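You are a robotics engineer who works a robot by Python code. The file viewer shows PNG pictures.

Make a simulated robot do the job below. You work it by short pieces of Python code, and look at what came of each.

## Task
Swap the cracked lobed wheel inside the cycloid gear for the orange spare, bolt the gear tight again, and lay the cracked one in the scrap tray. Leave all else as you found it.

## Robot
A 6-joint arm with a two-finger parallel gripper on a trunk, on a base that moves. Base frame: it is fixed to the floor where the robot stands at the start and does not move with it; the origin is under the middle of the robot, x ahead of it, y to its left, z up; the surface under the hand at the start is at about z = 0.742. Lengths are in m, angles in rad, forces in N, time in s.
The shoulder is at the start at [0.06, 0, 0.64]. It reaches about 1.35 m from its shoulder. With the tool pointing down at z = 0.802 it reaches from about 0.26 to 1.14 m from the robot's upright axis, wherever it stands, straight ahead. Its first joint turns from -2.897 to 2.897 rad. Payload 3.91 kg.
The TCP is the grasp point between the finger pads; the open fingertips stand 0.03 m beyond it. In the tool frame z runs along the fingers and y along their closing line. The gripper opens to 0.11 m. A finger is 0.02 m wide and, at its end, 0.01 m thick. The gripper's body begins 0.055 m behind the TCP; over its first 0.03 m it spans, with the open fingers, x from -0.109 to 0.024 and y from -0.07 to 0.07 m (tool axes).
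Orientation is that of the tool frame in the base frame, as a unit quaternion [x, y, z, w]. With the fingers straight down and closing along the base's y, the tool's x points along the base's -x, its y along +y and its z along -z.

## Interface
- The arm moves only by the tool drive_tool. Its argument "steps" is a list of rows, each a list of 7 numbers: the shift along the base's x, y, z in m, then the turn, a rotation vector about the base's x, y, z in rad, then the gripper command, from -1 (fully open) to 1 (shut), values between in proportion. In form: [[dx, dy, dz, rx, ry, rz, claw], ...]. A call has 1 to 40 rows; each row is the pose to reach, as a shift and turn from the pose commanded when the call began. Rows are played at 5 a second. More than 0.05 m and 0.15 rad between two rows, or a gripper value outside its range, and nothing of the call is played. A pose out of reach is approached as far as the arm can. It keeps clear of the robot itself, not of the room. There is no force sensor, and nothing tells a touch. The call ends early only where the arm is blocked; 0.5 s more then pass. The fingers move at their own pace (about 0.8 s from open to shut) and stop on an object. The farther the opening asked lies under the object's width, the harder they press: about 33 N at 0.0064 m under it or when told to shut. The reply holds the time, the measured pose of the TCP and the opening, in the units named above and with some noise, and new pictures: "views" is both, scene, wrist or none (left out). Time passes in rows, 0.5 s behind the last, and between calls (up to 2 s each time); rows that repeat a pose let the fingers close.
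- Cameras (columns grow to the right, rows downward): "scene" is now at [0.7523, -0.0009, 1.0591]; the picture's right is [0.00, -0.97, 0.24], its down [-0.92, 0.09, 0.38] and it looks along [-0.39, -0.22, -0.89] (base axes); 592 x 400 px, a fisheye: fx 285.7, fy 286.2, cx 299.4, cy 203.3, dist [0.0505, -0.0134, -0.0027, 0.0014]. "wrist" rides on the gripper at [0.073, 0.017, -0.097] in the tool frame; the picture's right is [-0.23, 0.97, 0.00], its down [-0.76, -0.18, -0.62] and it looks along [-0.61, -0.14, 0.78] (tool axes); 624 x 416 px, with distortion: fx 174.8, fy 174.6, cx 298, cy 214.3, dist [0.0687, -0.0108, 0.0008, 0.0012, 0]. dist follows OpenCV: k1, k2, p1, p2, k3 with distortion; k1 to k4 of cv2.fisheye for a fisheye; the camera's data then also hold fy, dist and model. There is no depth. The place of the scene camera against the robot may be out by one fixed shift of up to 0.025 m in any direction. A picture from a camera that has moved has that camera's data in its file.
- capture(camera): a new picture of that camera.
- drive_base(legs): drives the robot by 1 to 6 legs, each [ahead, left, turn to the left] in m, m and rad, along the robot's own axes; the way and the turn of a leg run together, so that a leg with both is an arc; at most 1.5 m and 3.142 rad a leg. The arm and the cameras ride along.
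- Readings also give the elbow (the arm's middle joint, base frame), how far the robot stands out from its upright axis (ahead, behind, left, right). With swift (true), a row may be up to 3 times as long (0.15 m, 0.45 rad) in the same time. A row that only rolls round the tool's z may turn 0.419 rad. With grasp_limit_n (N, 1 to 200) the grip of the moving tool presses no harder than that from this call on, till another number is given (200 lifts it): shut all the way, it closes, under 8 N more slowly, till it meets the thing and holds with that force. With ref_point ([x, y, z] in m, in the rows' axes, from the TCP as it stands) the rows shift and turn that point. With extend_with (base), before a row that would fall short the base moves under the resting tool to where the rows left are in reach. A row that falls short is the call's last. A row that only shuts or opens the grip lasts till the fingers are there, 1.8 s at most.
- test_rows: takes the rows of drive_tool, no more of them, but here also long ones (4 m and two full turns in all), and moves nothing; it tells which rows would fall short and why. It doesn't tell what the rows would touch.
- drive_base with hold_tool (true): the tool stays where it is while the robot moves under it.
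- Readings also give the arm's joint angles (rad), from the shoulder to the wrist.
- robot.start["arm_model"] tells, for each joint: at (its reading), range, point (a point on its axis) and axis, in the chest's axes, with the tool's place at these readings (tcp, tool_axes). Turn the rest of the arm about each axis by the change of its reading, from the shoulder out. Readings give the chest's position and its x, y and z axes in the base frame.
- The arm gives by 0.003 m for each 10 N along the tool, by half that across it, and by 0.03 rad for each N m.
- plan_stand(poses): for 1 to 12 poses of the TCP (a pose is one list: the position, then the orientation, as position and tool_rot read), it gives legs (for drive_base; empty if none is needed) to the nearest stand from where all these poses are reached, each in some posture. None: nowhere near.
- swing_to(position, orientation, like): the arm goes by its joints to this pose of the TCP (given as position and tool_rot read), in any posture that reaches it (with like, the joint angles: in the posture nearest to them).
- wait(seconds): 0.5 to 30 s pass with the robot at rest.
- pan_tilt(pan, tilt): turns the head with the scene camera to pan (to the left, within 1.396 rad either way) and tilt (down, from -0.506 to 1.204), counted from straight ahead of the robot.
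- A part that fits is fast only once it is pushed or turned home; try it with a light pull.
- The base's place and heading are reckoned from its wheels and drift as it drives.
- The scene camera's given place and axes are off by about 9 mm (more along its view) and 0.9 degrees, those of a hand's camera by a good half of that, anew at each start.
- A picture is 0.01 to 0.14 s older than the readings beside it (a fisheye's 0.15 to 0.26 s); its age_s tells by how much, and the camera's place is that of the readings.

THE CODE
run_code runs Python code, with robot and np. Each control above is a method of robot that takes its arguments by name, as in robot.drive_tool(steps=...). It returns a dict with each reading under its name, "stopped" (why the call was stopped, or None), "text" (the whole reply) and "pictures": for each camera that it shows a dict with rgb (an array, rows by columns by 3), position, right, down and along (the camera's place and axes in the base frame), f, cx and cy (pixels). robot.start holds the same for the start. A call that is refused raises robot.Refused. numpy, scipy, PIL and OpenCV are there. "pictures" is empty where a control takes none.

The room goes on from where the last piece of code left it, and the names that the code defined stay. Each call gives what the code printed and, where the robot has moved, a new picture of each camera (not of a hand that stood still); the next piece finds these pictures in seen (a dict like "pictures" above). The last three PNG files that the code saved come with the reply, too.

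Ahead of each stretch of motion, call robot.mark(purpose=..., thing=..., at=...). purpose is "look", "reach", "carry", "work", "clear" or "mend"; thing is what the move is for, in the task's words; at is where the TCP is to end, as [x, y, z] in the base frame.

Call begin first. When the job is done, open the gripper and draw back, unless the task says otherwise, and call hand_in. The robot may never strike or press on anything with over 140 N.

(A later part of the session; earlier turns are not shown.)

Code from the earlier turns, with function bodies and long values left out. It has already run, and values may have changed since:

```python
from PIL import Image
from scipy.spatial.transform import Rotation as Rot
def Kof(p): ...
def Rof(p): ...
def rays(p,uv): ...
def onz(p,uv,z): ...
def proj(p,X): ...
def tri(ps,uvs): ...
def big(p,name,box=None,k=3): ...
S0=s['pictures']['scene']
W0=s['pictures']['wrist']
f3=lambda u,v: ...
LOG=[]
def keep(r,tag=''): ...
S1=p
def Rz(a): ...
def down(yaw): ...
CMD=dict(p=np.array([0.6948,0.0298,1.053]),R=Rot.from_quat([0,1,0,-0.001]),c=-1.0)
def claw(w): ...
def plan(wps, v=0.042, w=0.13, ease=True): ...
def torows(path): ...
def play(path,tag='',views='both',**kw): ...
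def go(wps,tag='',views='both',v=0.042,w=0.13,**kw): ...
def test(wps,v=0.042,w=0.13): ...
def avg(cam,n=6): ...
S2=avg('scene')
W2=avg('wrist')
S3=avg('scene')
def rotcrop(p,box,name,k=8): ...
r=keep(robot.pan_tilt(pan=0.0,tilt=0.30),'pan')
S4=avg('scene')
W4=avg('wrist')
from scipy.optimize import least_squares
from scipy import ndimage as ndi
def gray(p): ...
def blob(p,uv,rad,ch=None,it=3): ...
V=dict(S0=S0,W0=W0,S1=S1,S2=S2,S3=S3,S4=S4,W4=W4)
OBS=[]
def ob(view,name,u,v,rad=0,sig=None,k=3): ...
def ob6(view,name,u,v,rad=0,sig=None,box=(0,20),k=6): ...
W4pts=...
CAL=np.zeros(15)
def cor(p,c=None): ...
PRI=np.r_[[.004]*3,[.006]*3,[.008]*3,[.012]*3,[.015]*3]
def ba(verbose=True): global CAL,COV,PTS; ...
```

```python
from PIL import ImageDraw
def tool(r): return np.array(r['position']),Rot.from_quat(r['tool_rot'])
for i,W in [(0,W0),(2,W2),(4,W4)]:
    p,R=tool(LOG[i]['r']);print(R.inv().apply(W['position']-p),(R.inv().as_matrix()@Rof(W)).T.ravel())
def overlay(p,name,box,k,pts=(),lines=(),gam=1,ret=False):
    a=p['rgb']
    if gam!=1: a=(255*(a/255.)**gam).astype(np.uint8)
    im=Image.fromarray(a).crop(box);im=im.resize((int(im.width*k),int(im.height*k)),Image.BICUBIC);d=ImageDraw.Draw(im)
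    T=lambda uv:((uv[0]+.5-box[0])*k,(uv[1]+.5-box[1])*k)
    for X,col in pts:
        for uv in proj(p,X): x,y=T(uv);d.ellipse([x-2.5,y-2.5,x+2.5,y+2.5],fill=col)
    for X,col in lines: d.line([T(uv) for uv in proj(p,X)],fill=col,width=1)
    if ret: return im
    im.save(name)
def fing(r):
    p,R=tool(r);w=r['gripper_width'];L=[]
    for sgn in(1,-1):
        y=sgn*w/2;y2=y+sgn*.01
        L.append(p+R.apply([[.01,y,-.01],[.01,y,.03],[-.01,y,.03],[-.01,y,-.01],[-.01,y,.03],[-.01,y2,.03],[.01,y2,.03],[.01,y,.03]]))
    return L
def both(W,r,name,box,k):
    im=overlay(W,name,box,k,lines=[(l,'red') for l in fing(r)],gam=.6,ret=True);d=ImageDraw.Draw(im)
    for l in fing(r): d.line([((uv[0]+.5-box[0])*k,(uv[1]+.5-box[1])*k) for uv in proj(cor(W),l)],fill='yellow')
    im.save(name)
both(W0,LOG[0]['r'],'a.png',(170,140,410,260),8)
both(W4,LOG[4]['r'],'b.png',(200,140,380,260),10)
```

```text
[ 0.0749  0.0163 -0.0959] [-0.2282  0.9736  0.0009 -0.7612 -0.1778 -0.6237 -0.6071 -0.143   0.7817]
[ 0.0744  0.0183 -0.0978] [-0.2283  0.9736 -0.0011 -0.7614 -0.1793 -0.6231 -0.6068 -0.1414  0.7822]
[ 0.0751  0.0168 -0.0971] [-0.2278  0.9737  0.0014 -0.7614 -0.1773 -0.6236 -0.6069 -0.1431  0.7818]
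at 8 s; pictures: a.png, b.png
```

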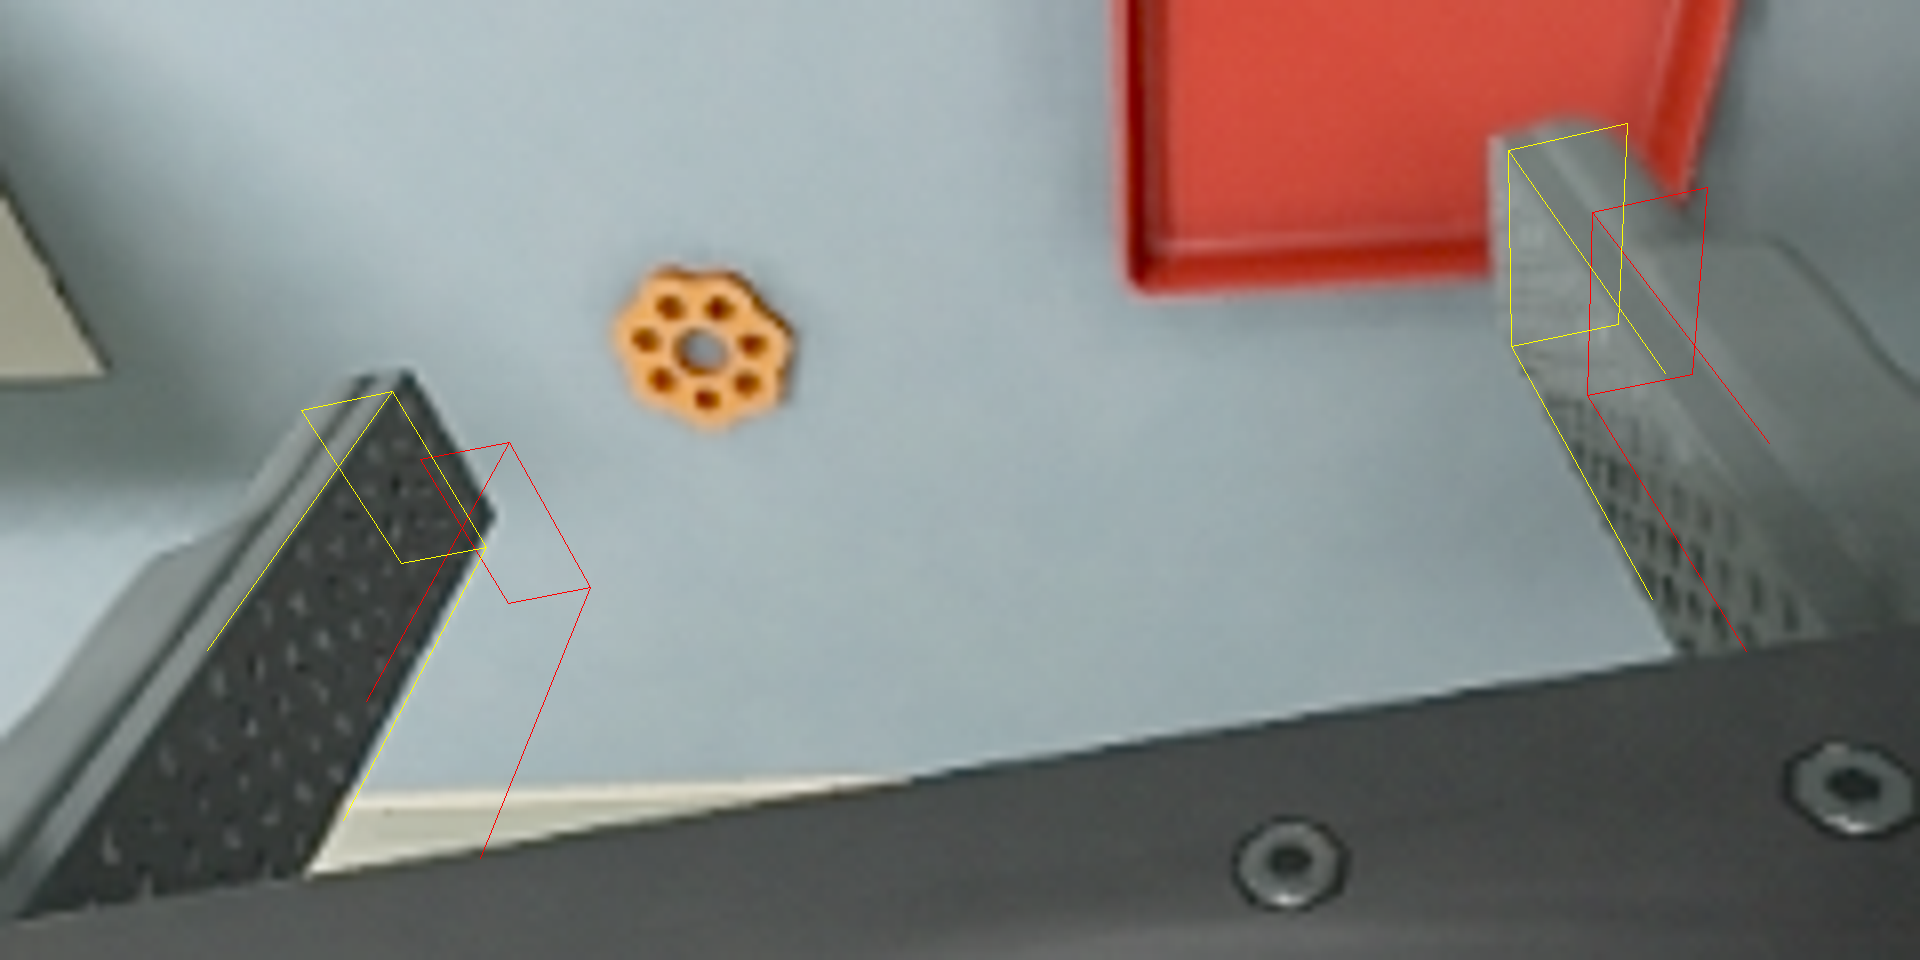

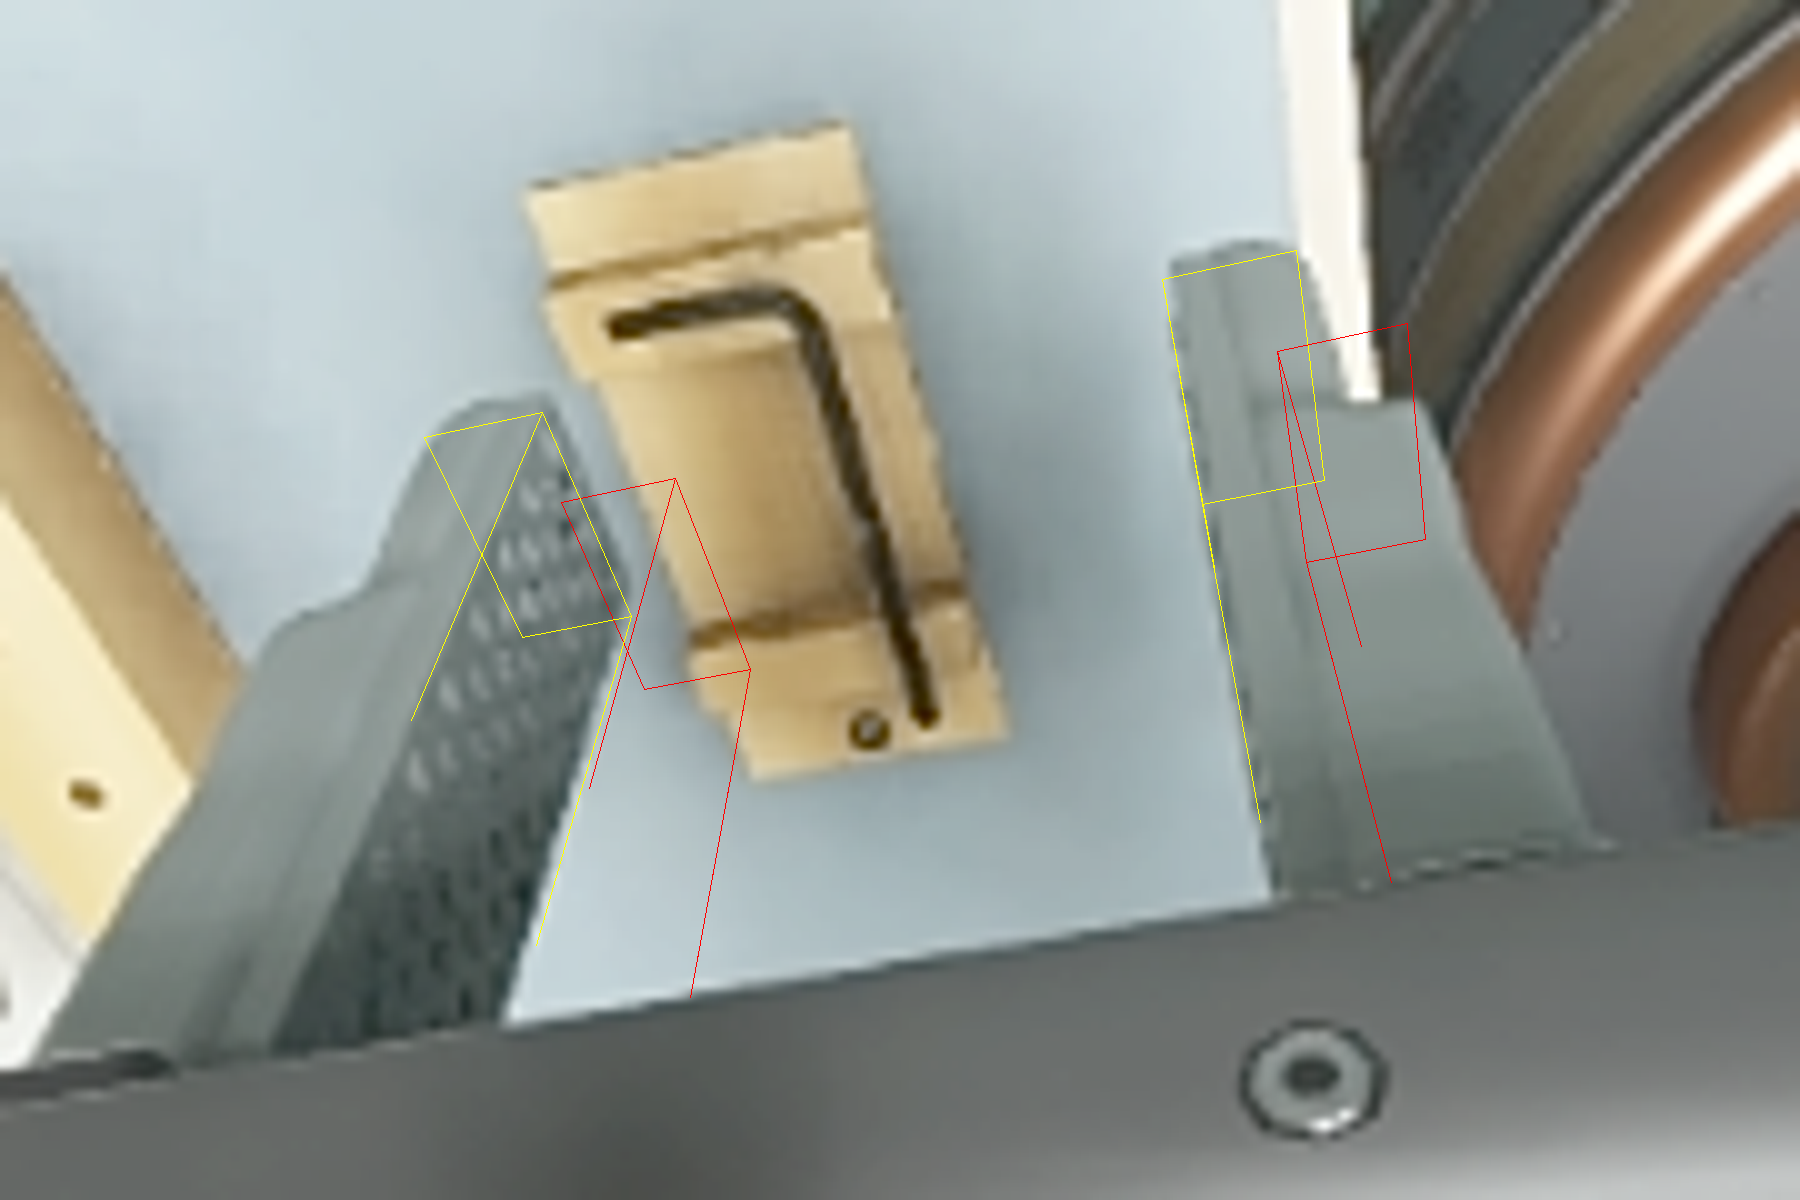

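```python
for i in range(6):
    r=robot.wait(seconds=0.5)
    w=robot.capture(camera='wrist')['pictures']['wrist'];sc=robot.capture(camera='scene')['pictures']['scene']
    print(r['t'],r['position'],r['tool_rot'],r['gripper_width'],r['joint angles'],w['position'],w['along'],sc['position'],sc['along'],blob(w,(184,186),4),blob(sc,(375,33),9))
```

```text
8.7 [0.3289, -0.4892, 0.9276] [-0.65, 0.76, 0.003, -0.001] 0.0498 [1.07, -0.049, 0.0, 1.885, -0.002, 1.307, -2.482] [ 0.3012 -0.5611  1.0245] [ 0.2313  0.5799 -0.7812] [ 0.3405 -0.4198  0.9291] [-0.0511 -0.288  -0.9563] [184.1026 185.8471] [376.5833  32.6351]
9.2 [0.3289, -0.4892, 0.9276] [-0.65, 0.76, 0.003, -0.001] 0.0498 [1.07, -0.049, 0.0, 1.885, -0.002, 1.307, -2.482] [ 0.3012 -0.5611  1.0245] [ 0.2312  0.5799 -0.7812] [ 0.3405 -0.4198  0.9291] [-0.0511 -0.288  -0.9563] [184.1    185.8414] [376.6182  32.6487]
9.7 [0.3289, -0.4892, 0.9276] [-0.65, 0.76, 0.003, -0.001] 0.0498 [1.07, -0.049, 0.0, 1.885, -0.002, 1.307, -2.482] [ 0.3012 -0.5611  1.0245] [ 0.2312  0.5799 -0.7811] [ 0.3405 -0.4198  0.9291] [-0.0511 -0.288  -0.9563] [184.1011 185.8468] [376.5828  32.6754]
10.2 [0.3289, -0.4892, 0.9276] [-0.65, 0.76, 0.003, -0.001] 0.0498 [1.07, -0.049, 0.0, 1.885, -0.002, 1.307, -2.482] [ 0.3012 -0.5612  1.0245] [ 0.2312  0.5799 -0.7812] [ 0.3405 -0.4198  0.9291] [-0.0511 -0.288  -0.9563] [184.0999 185.8423] [376.5888  32.6421]
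10.7 [0.3289, -0.4892, 0.9276] [-0.65, 0.76, 0.003, -0.001] 0.0498 [1.07, -0.049, 0.0, 1.885, -0.002, 1.307, -2.482] [ 0.3012 -0.5611  1.0245] [ 0.2313  0.5799 -0.7811] [ 0.3405 -0.4198  0.9291] [-0.0511 -0.288  -0.9563] [184.0984 185.8427] [376.58    32.6694]
11.2 [0.3289, -0.4892, 0.9276] [-0.65, 0.76, 0.003, -0.001] 0.0498 [1.07, -0.049, 0.0, 1.885, -0.002, 1.307, -2.482] [ 0.3012 -0.5611  1.0245] [ 0.2312  0.5799 -0.7811] [ 0.3405 -0.4198  0.9291] [-0.0511 -0.288  -0.9563] [184.105  185.8433] [376.5848  32.6837]
at 11 s; pictures: scene, wrist
```

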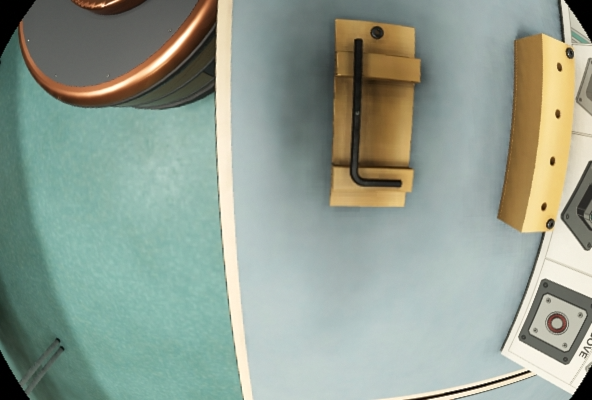

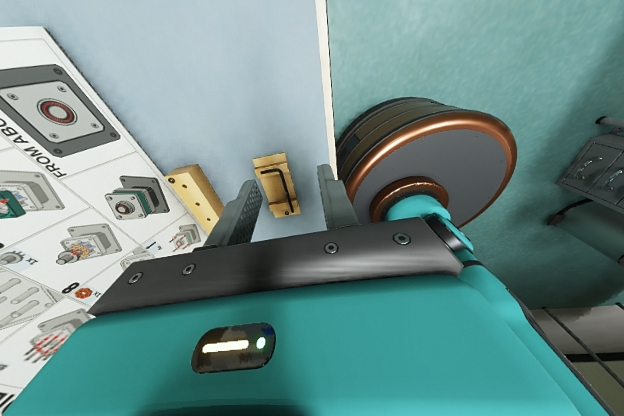

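```python
S4=avg('scene');W4=avg('wrist')
for i,o in enumerate(OBS):
    if o[0]=='S4':
        OBS[i]=(o[0],o[1],proj(V['S4'],onz(V['S4'],o[2],.75))[0]+(np.array([376.59,32.66])-[q[2] for q in OBS if q[0]=='S4' and q[1]=='cs'][0])*0,o[3])
V['S4s']=S4;V['W4s']=W4
SN={}
def snap(name,settle=0.5,n=4):
    r=robot.wait(seconds=settle) if settle else LOG[-1]['r']
    V['S'+name]=avg('scene',n);V['W'+name]=avg('wrist',n)
    for k in 'SW': V[k+name].pop('all');V[k+name]['r']=r
    SN[name]=dict(r=r,cmd=dict(CMD))
    print(name,'t',r['t'],r['position'],'err mm',(np.array(r['position'])-CMD['p'])*1e3,'mrad',(Rot.from_quat(r['tool_rot'])*CMD['R'].inv()).as_rotvec()*1e3,'w',r['gripper_width'],r['joint angles'])
    return V['S'+name],V['W'+name]
V['S4s']['r']=V['W4s']['r']=r
robot.mark(purpose='reach',thing='hex key',at=[0.377,-0.395,0.815])
robot.pan_tilt(pan=0.0,tilt=0.5)
go([([0.377,-0.395,0.815],None,claw(0.03))],'near key',views=None,v=0.03)
S,W=snap('5')
big(S,'a.png');big(W,'b.png',(180,80,420,260),8)
```

```text
5 near key t 14.6 pos [0.377, -0.3961, 0.8164] rot [-0.649, 0.761, 0.002, -0.002] w 0.03 stopped None
   err [ 0.     -0.0011  0.0014] [ 0.0004  0.0056 -0.0015] q [0.897, -0.08, 0.0, 2.131, -0.002, 1.093, -2.307]
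5 t 15.1 [0.3754, -0.3952, 0.817] err mm [-1.6 -0.2  2. ] mrad [ 0.4438  5.6385 -1.4527] w 0.03 [0.897, -0.082, 0.0, 2.131, 0.0, 1.093, -2.309]
at 15 s; pictures: scene, wrist, a.png, b.png
```

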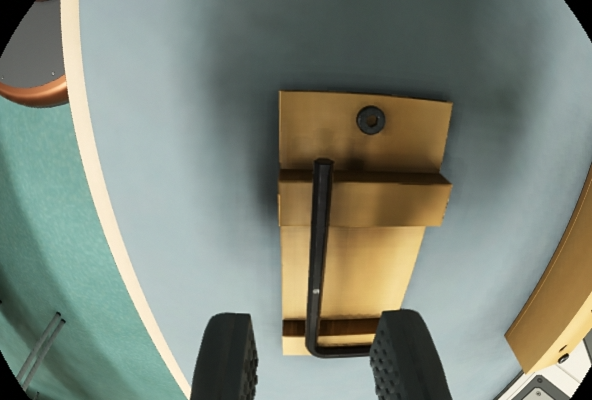

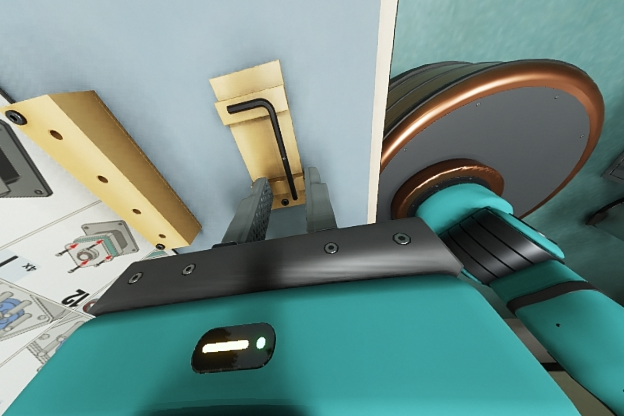

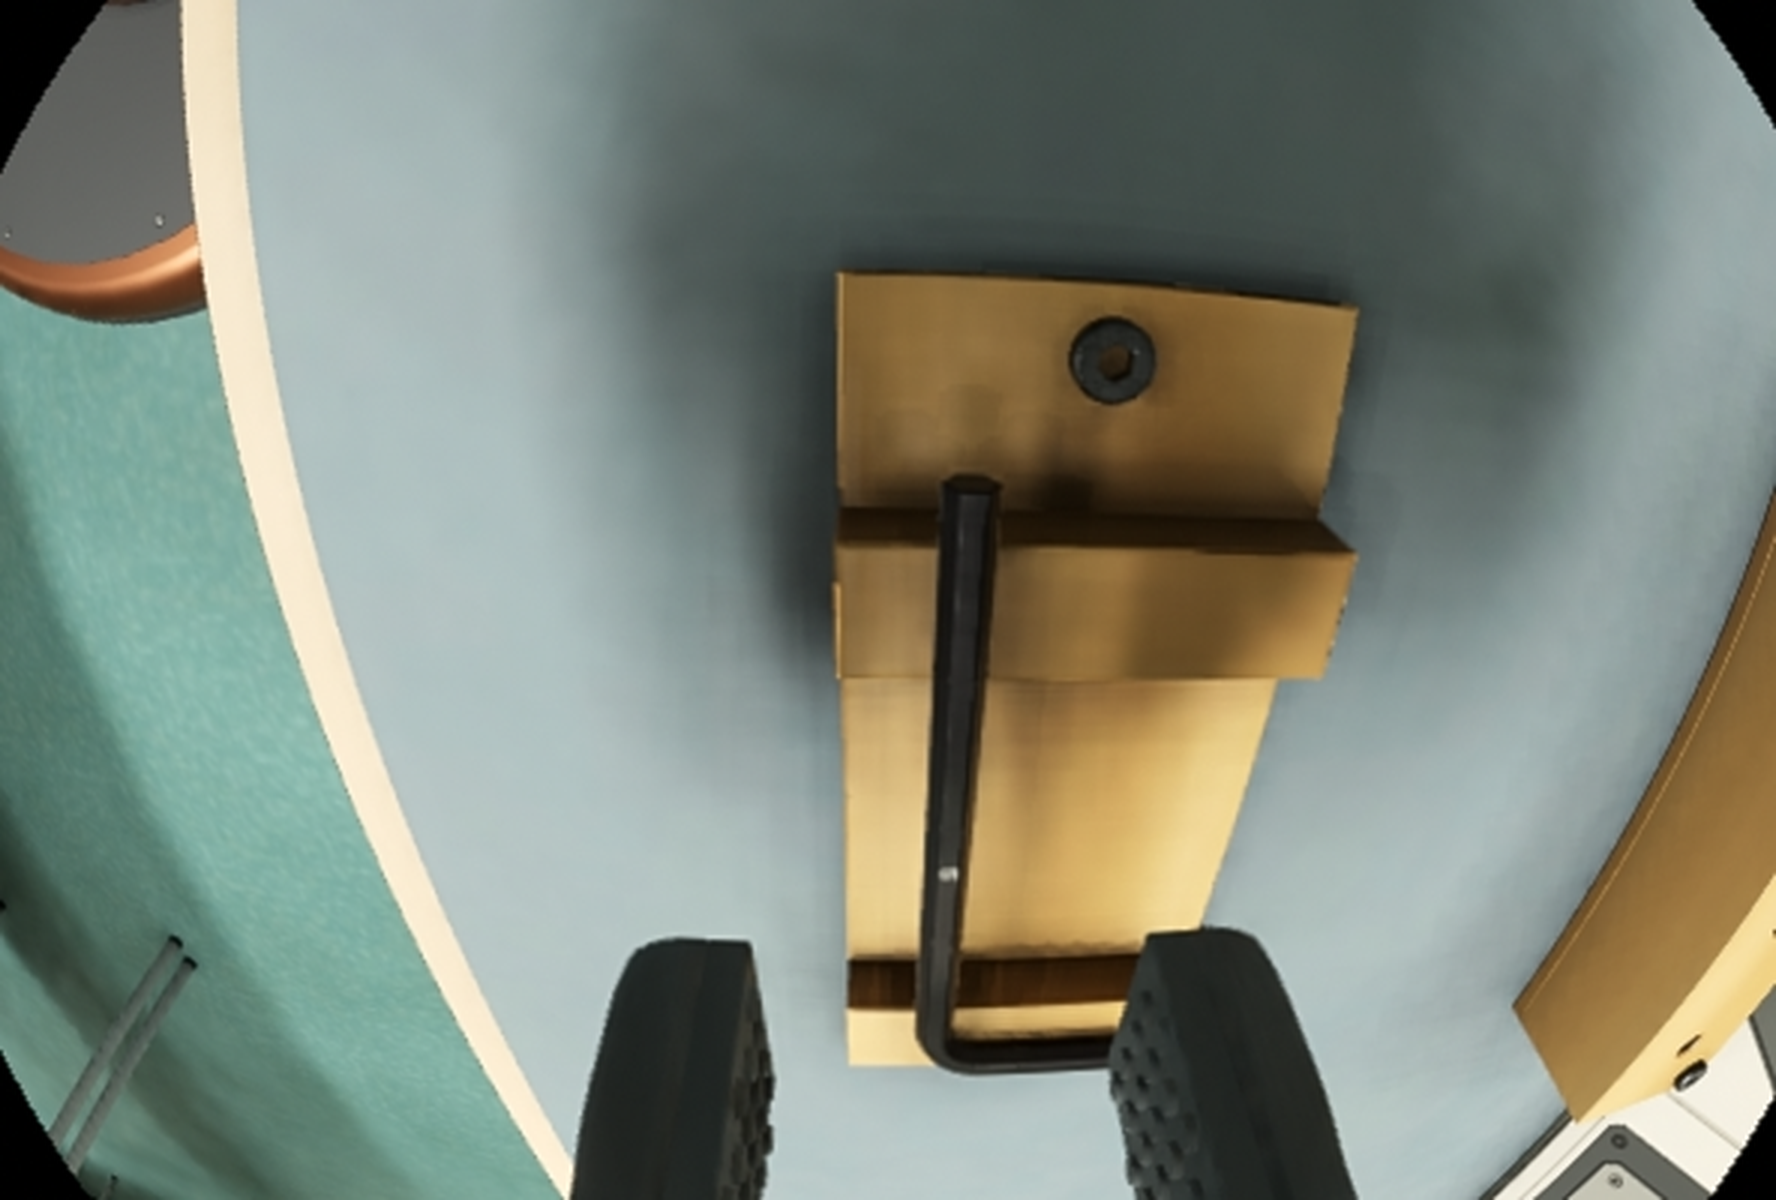

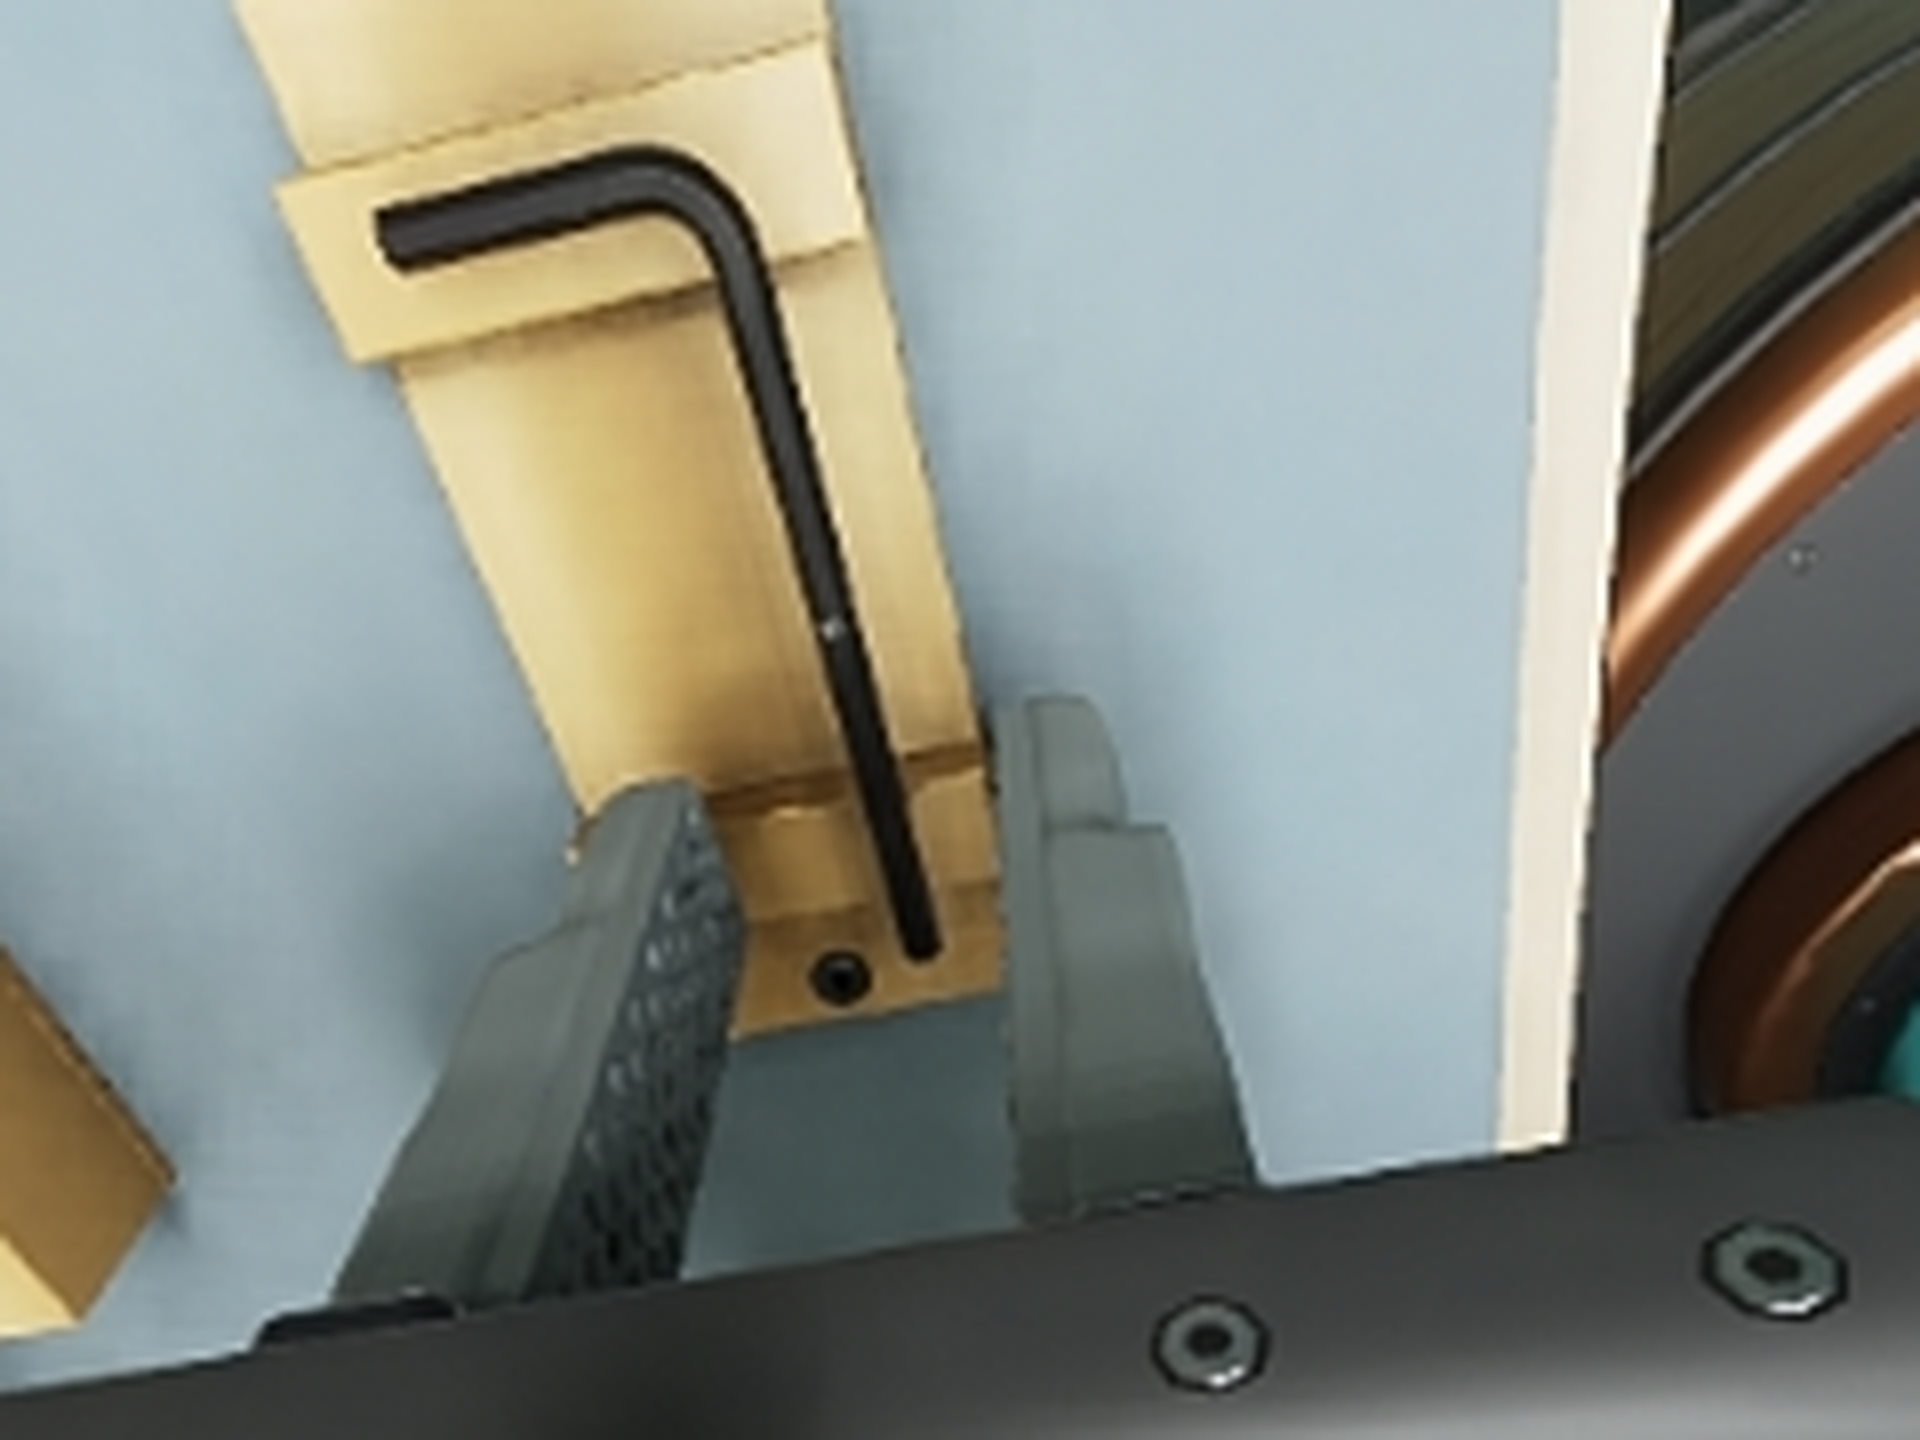

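```python
def crop(p,box,k,gam=1,grid=0):
    a=p['rgb']
    if gam!=1: a=(255*(a/255.)**gam).astype(np.uint8)
    im=Image.fromarray(a).crop(box);return im.resize((int(im.width*k),int(im.height*k)),Image.BICUBIC)
crop(V['S4s'],(310,10,440,220),8,.6).save('a.png')
crop(V['W5'],(0,50,330,260),6,.7).save('b.png')
crop(V['S5'],(200,140,440,400),7,.5).save('c.png')
```

```text
at 15 s; pictures: a.png, b.png, c.png
```

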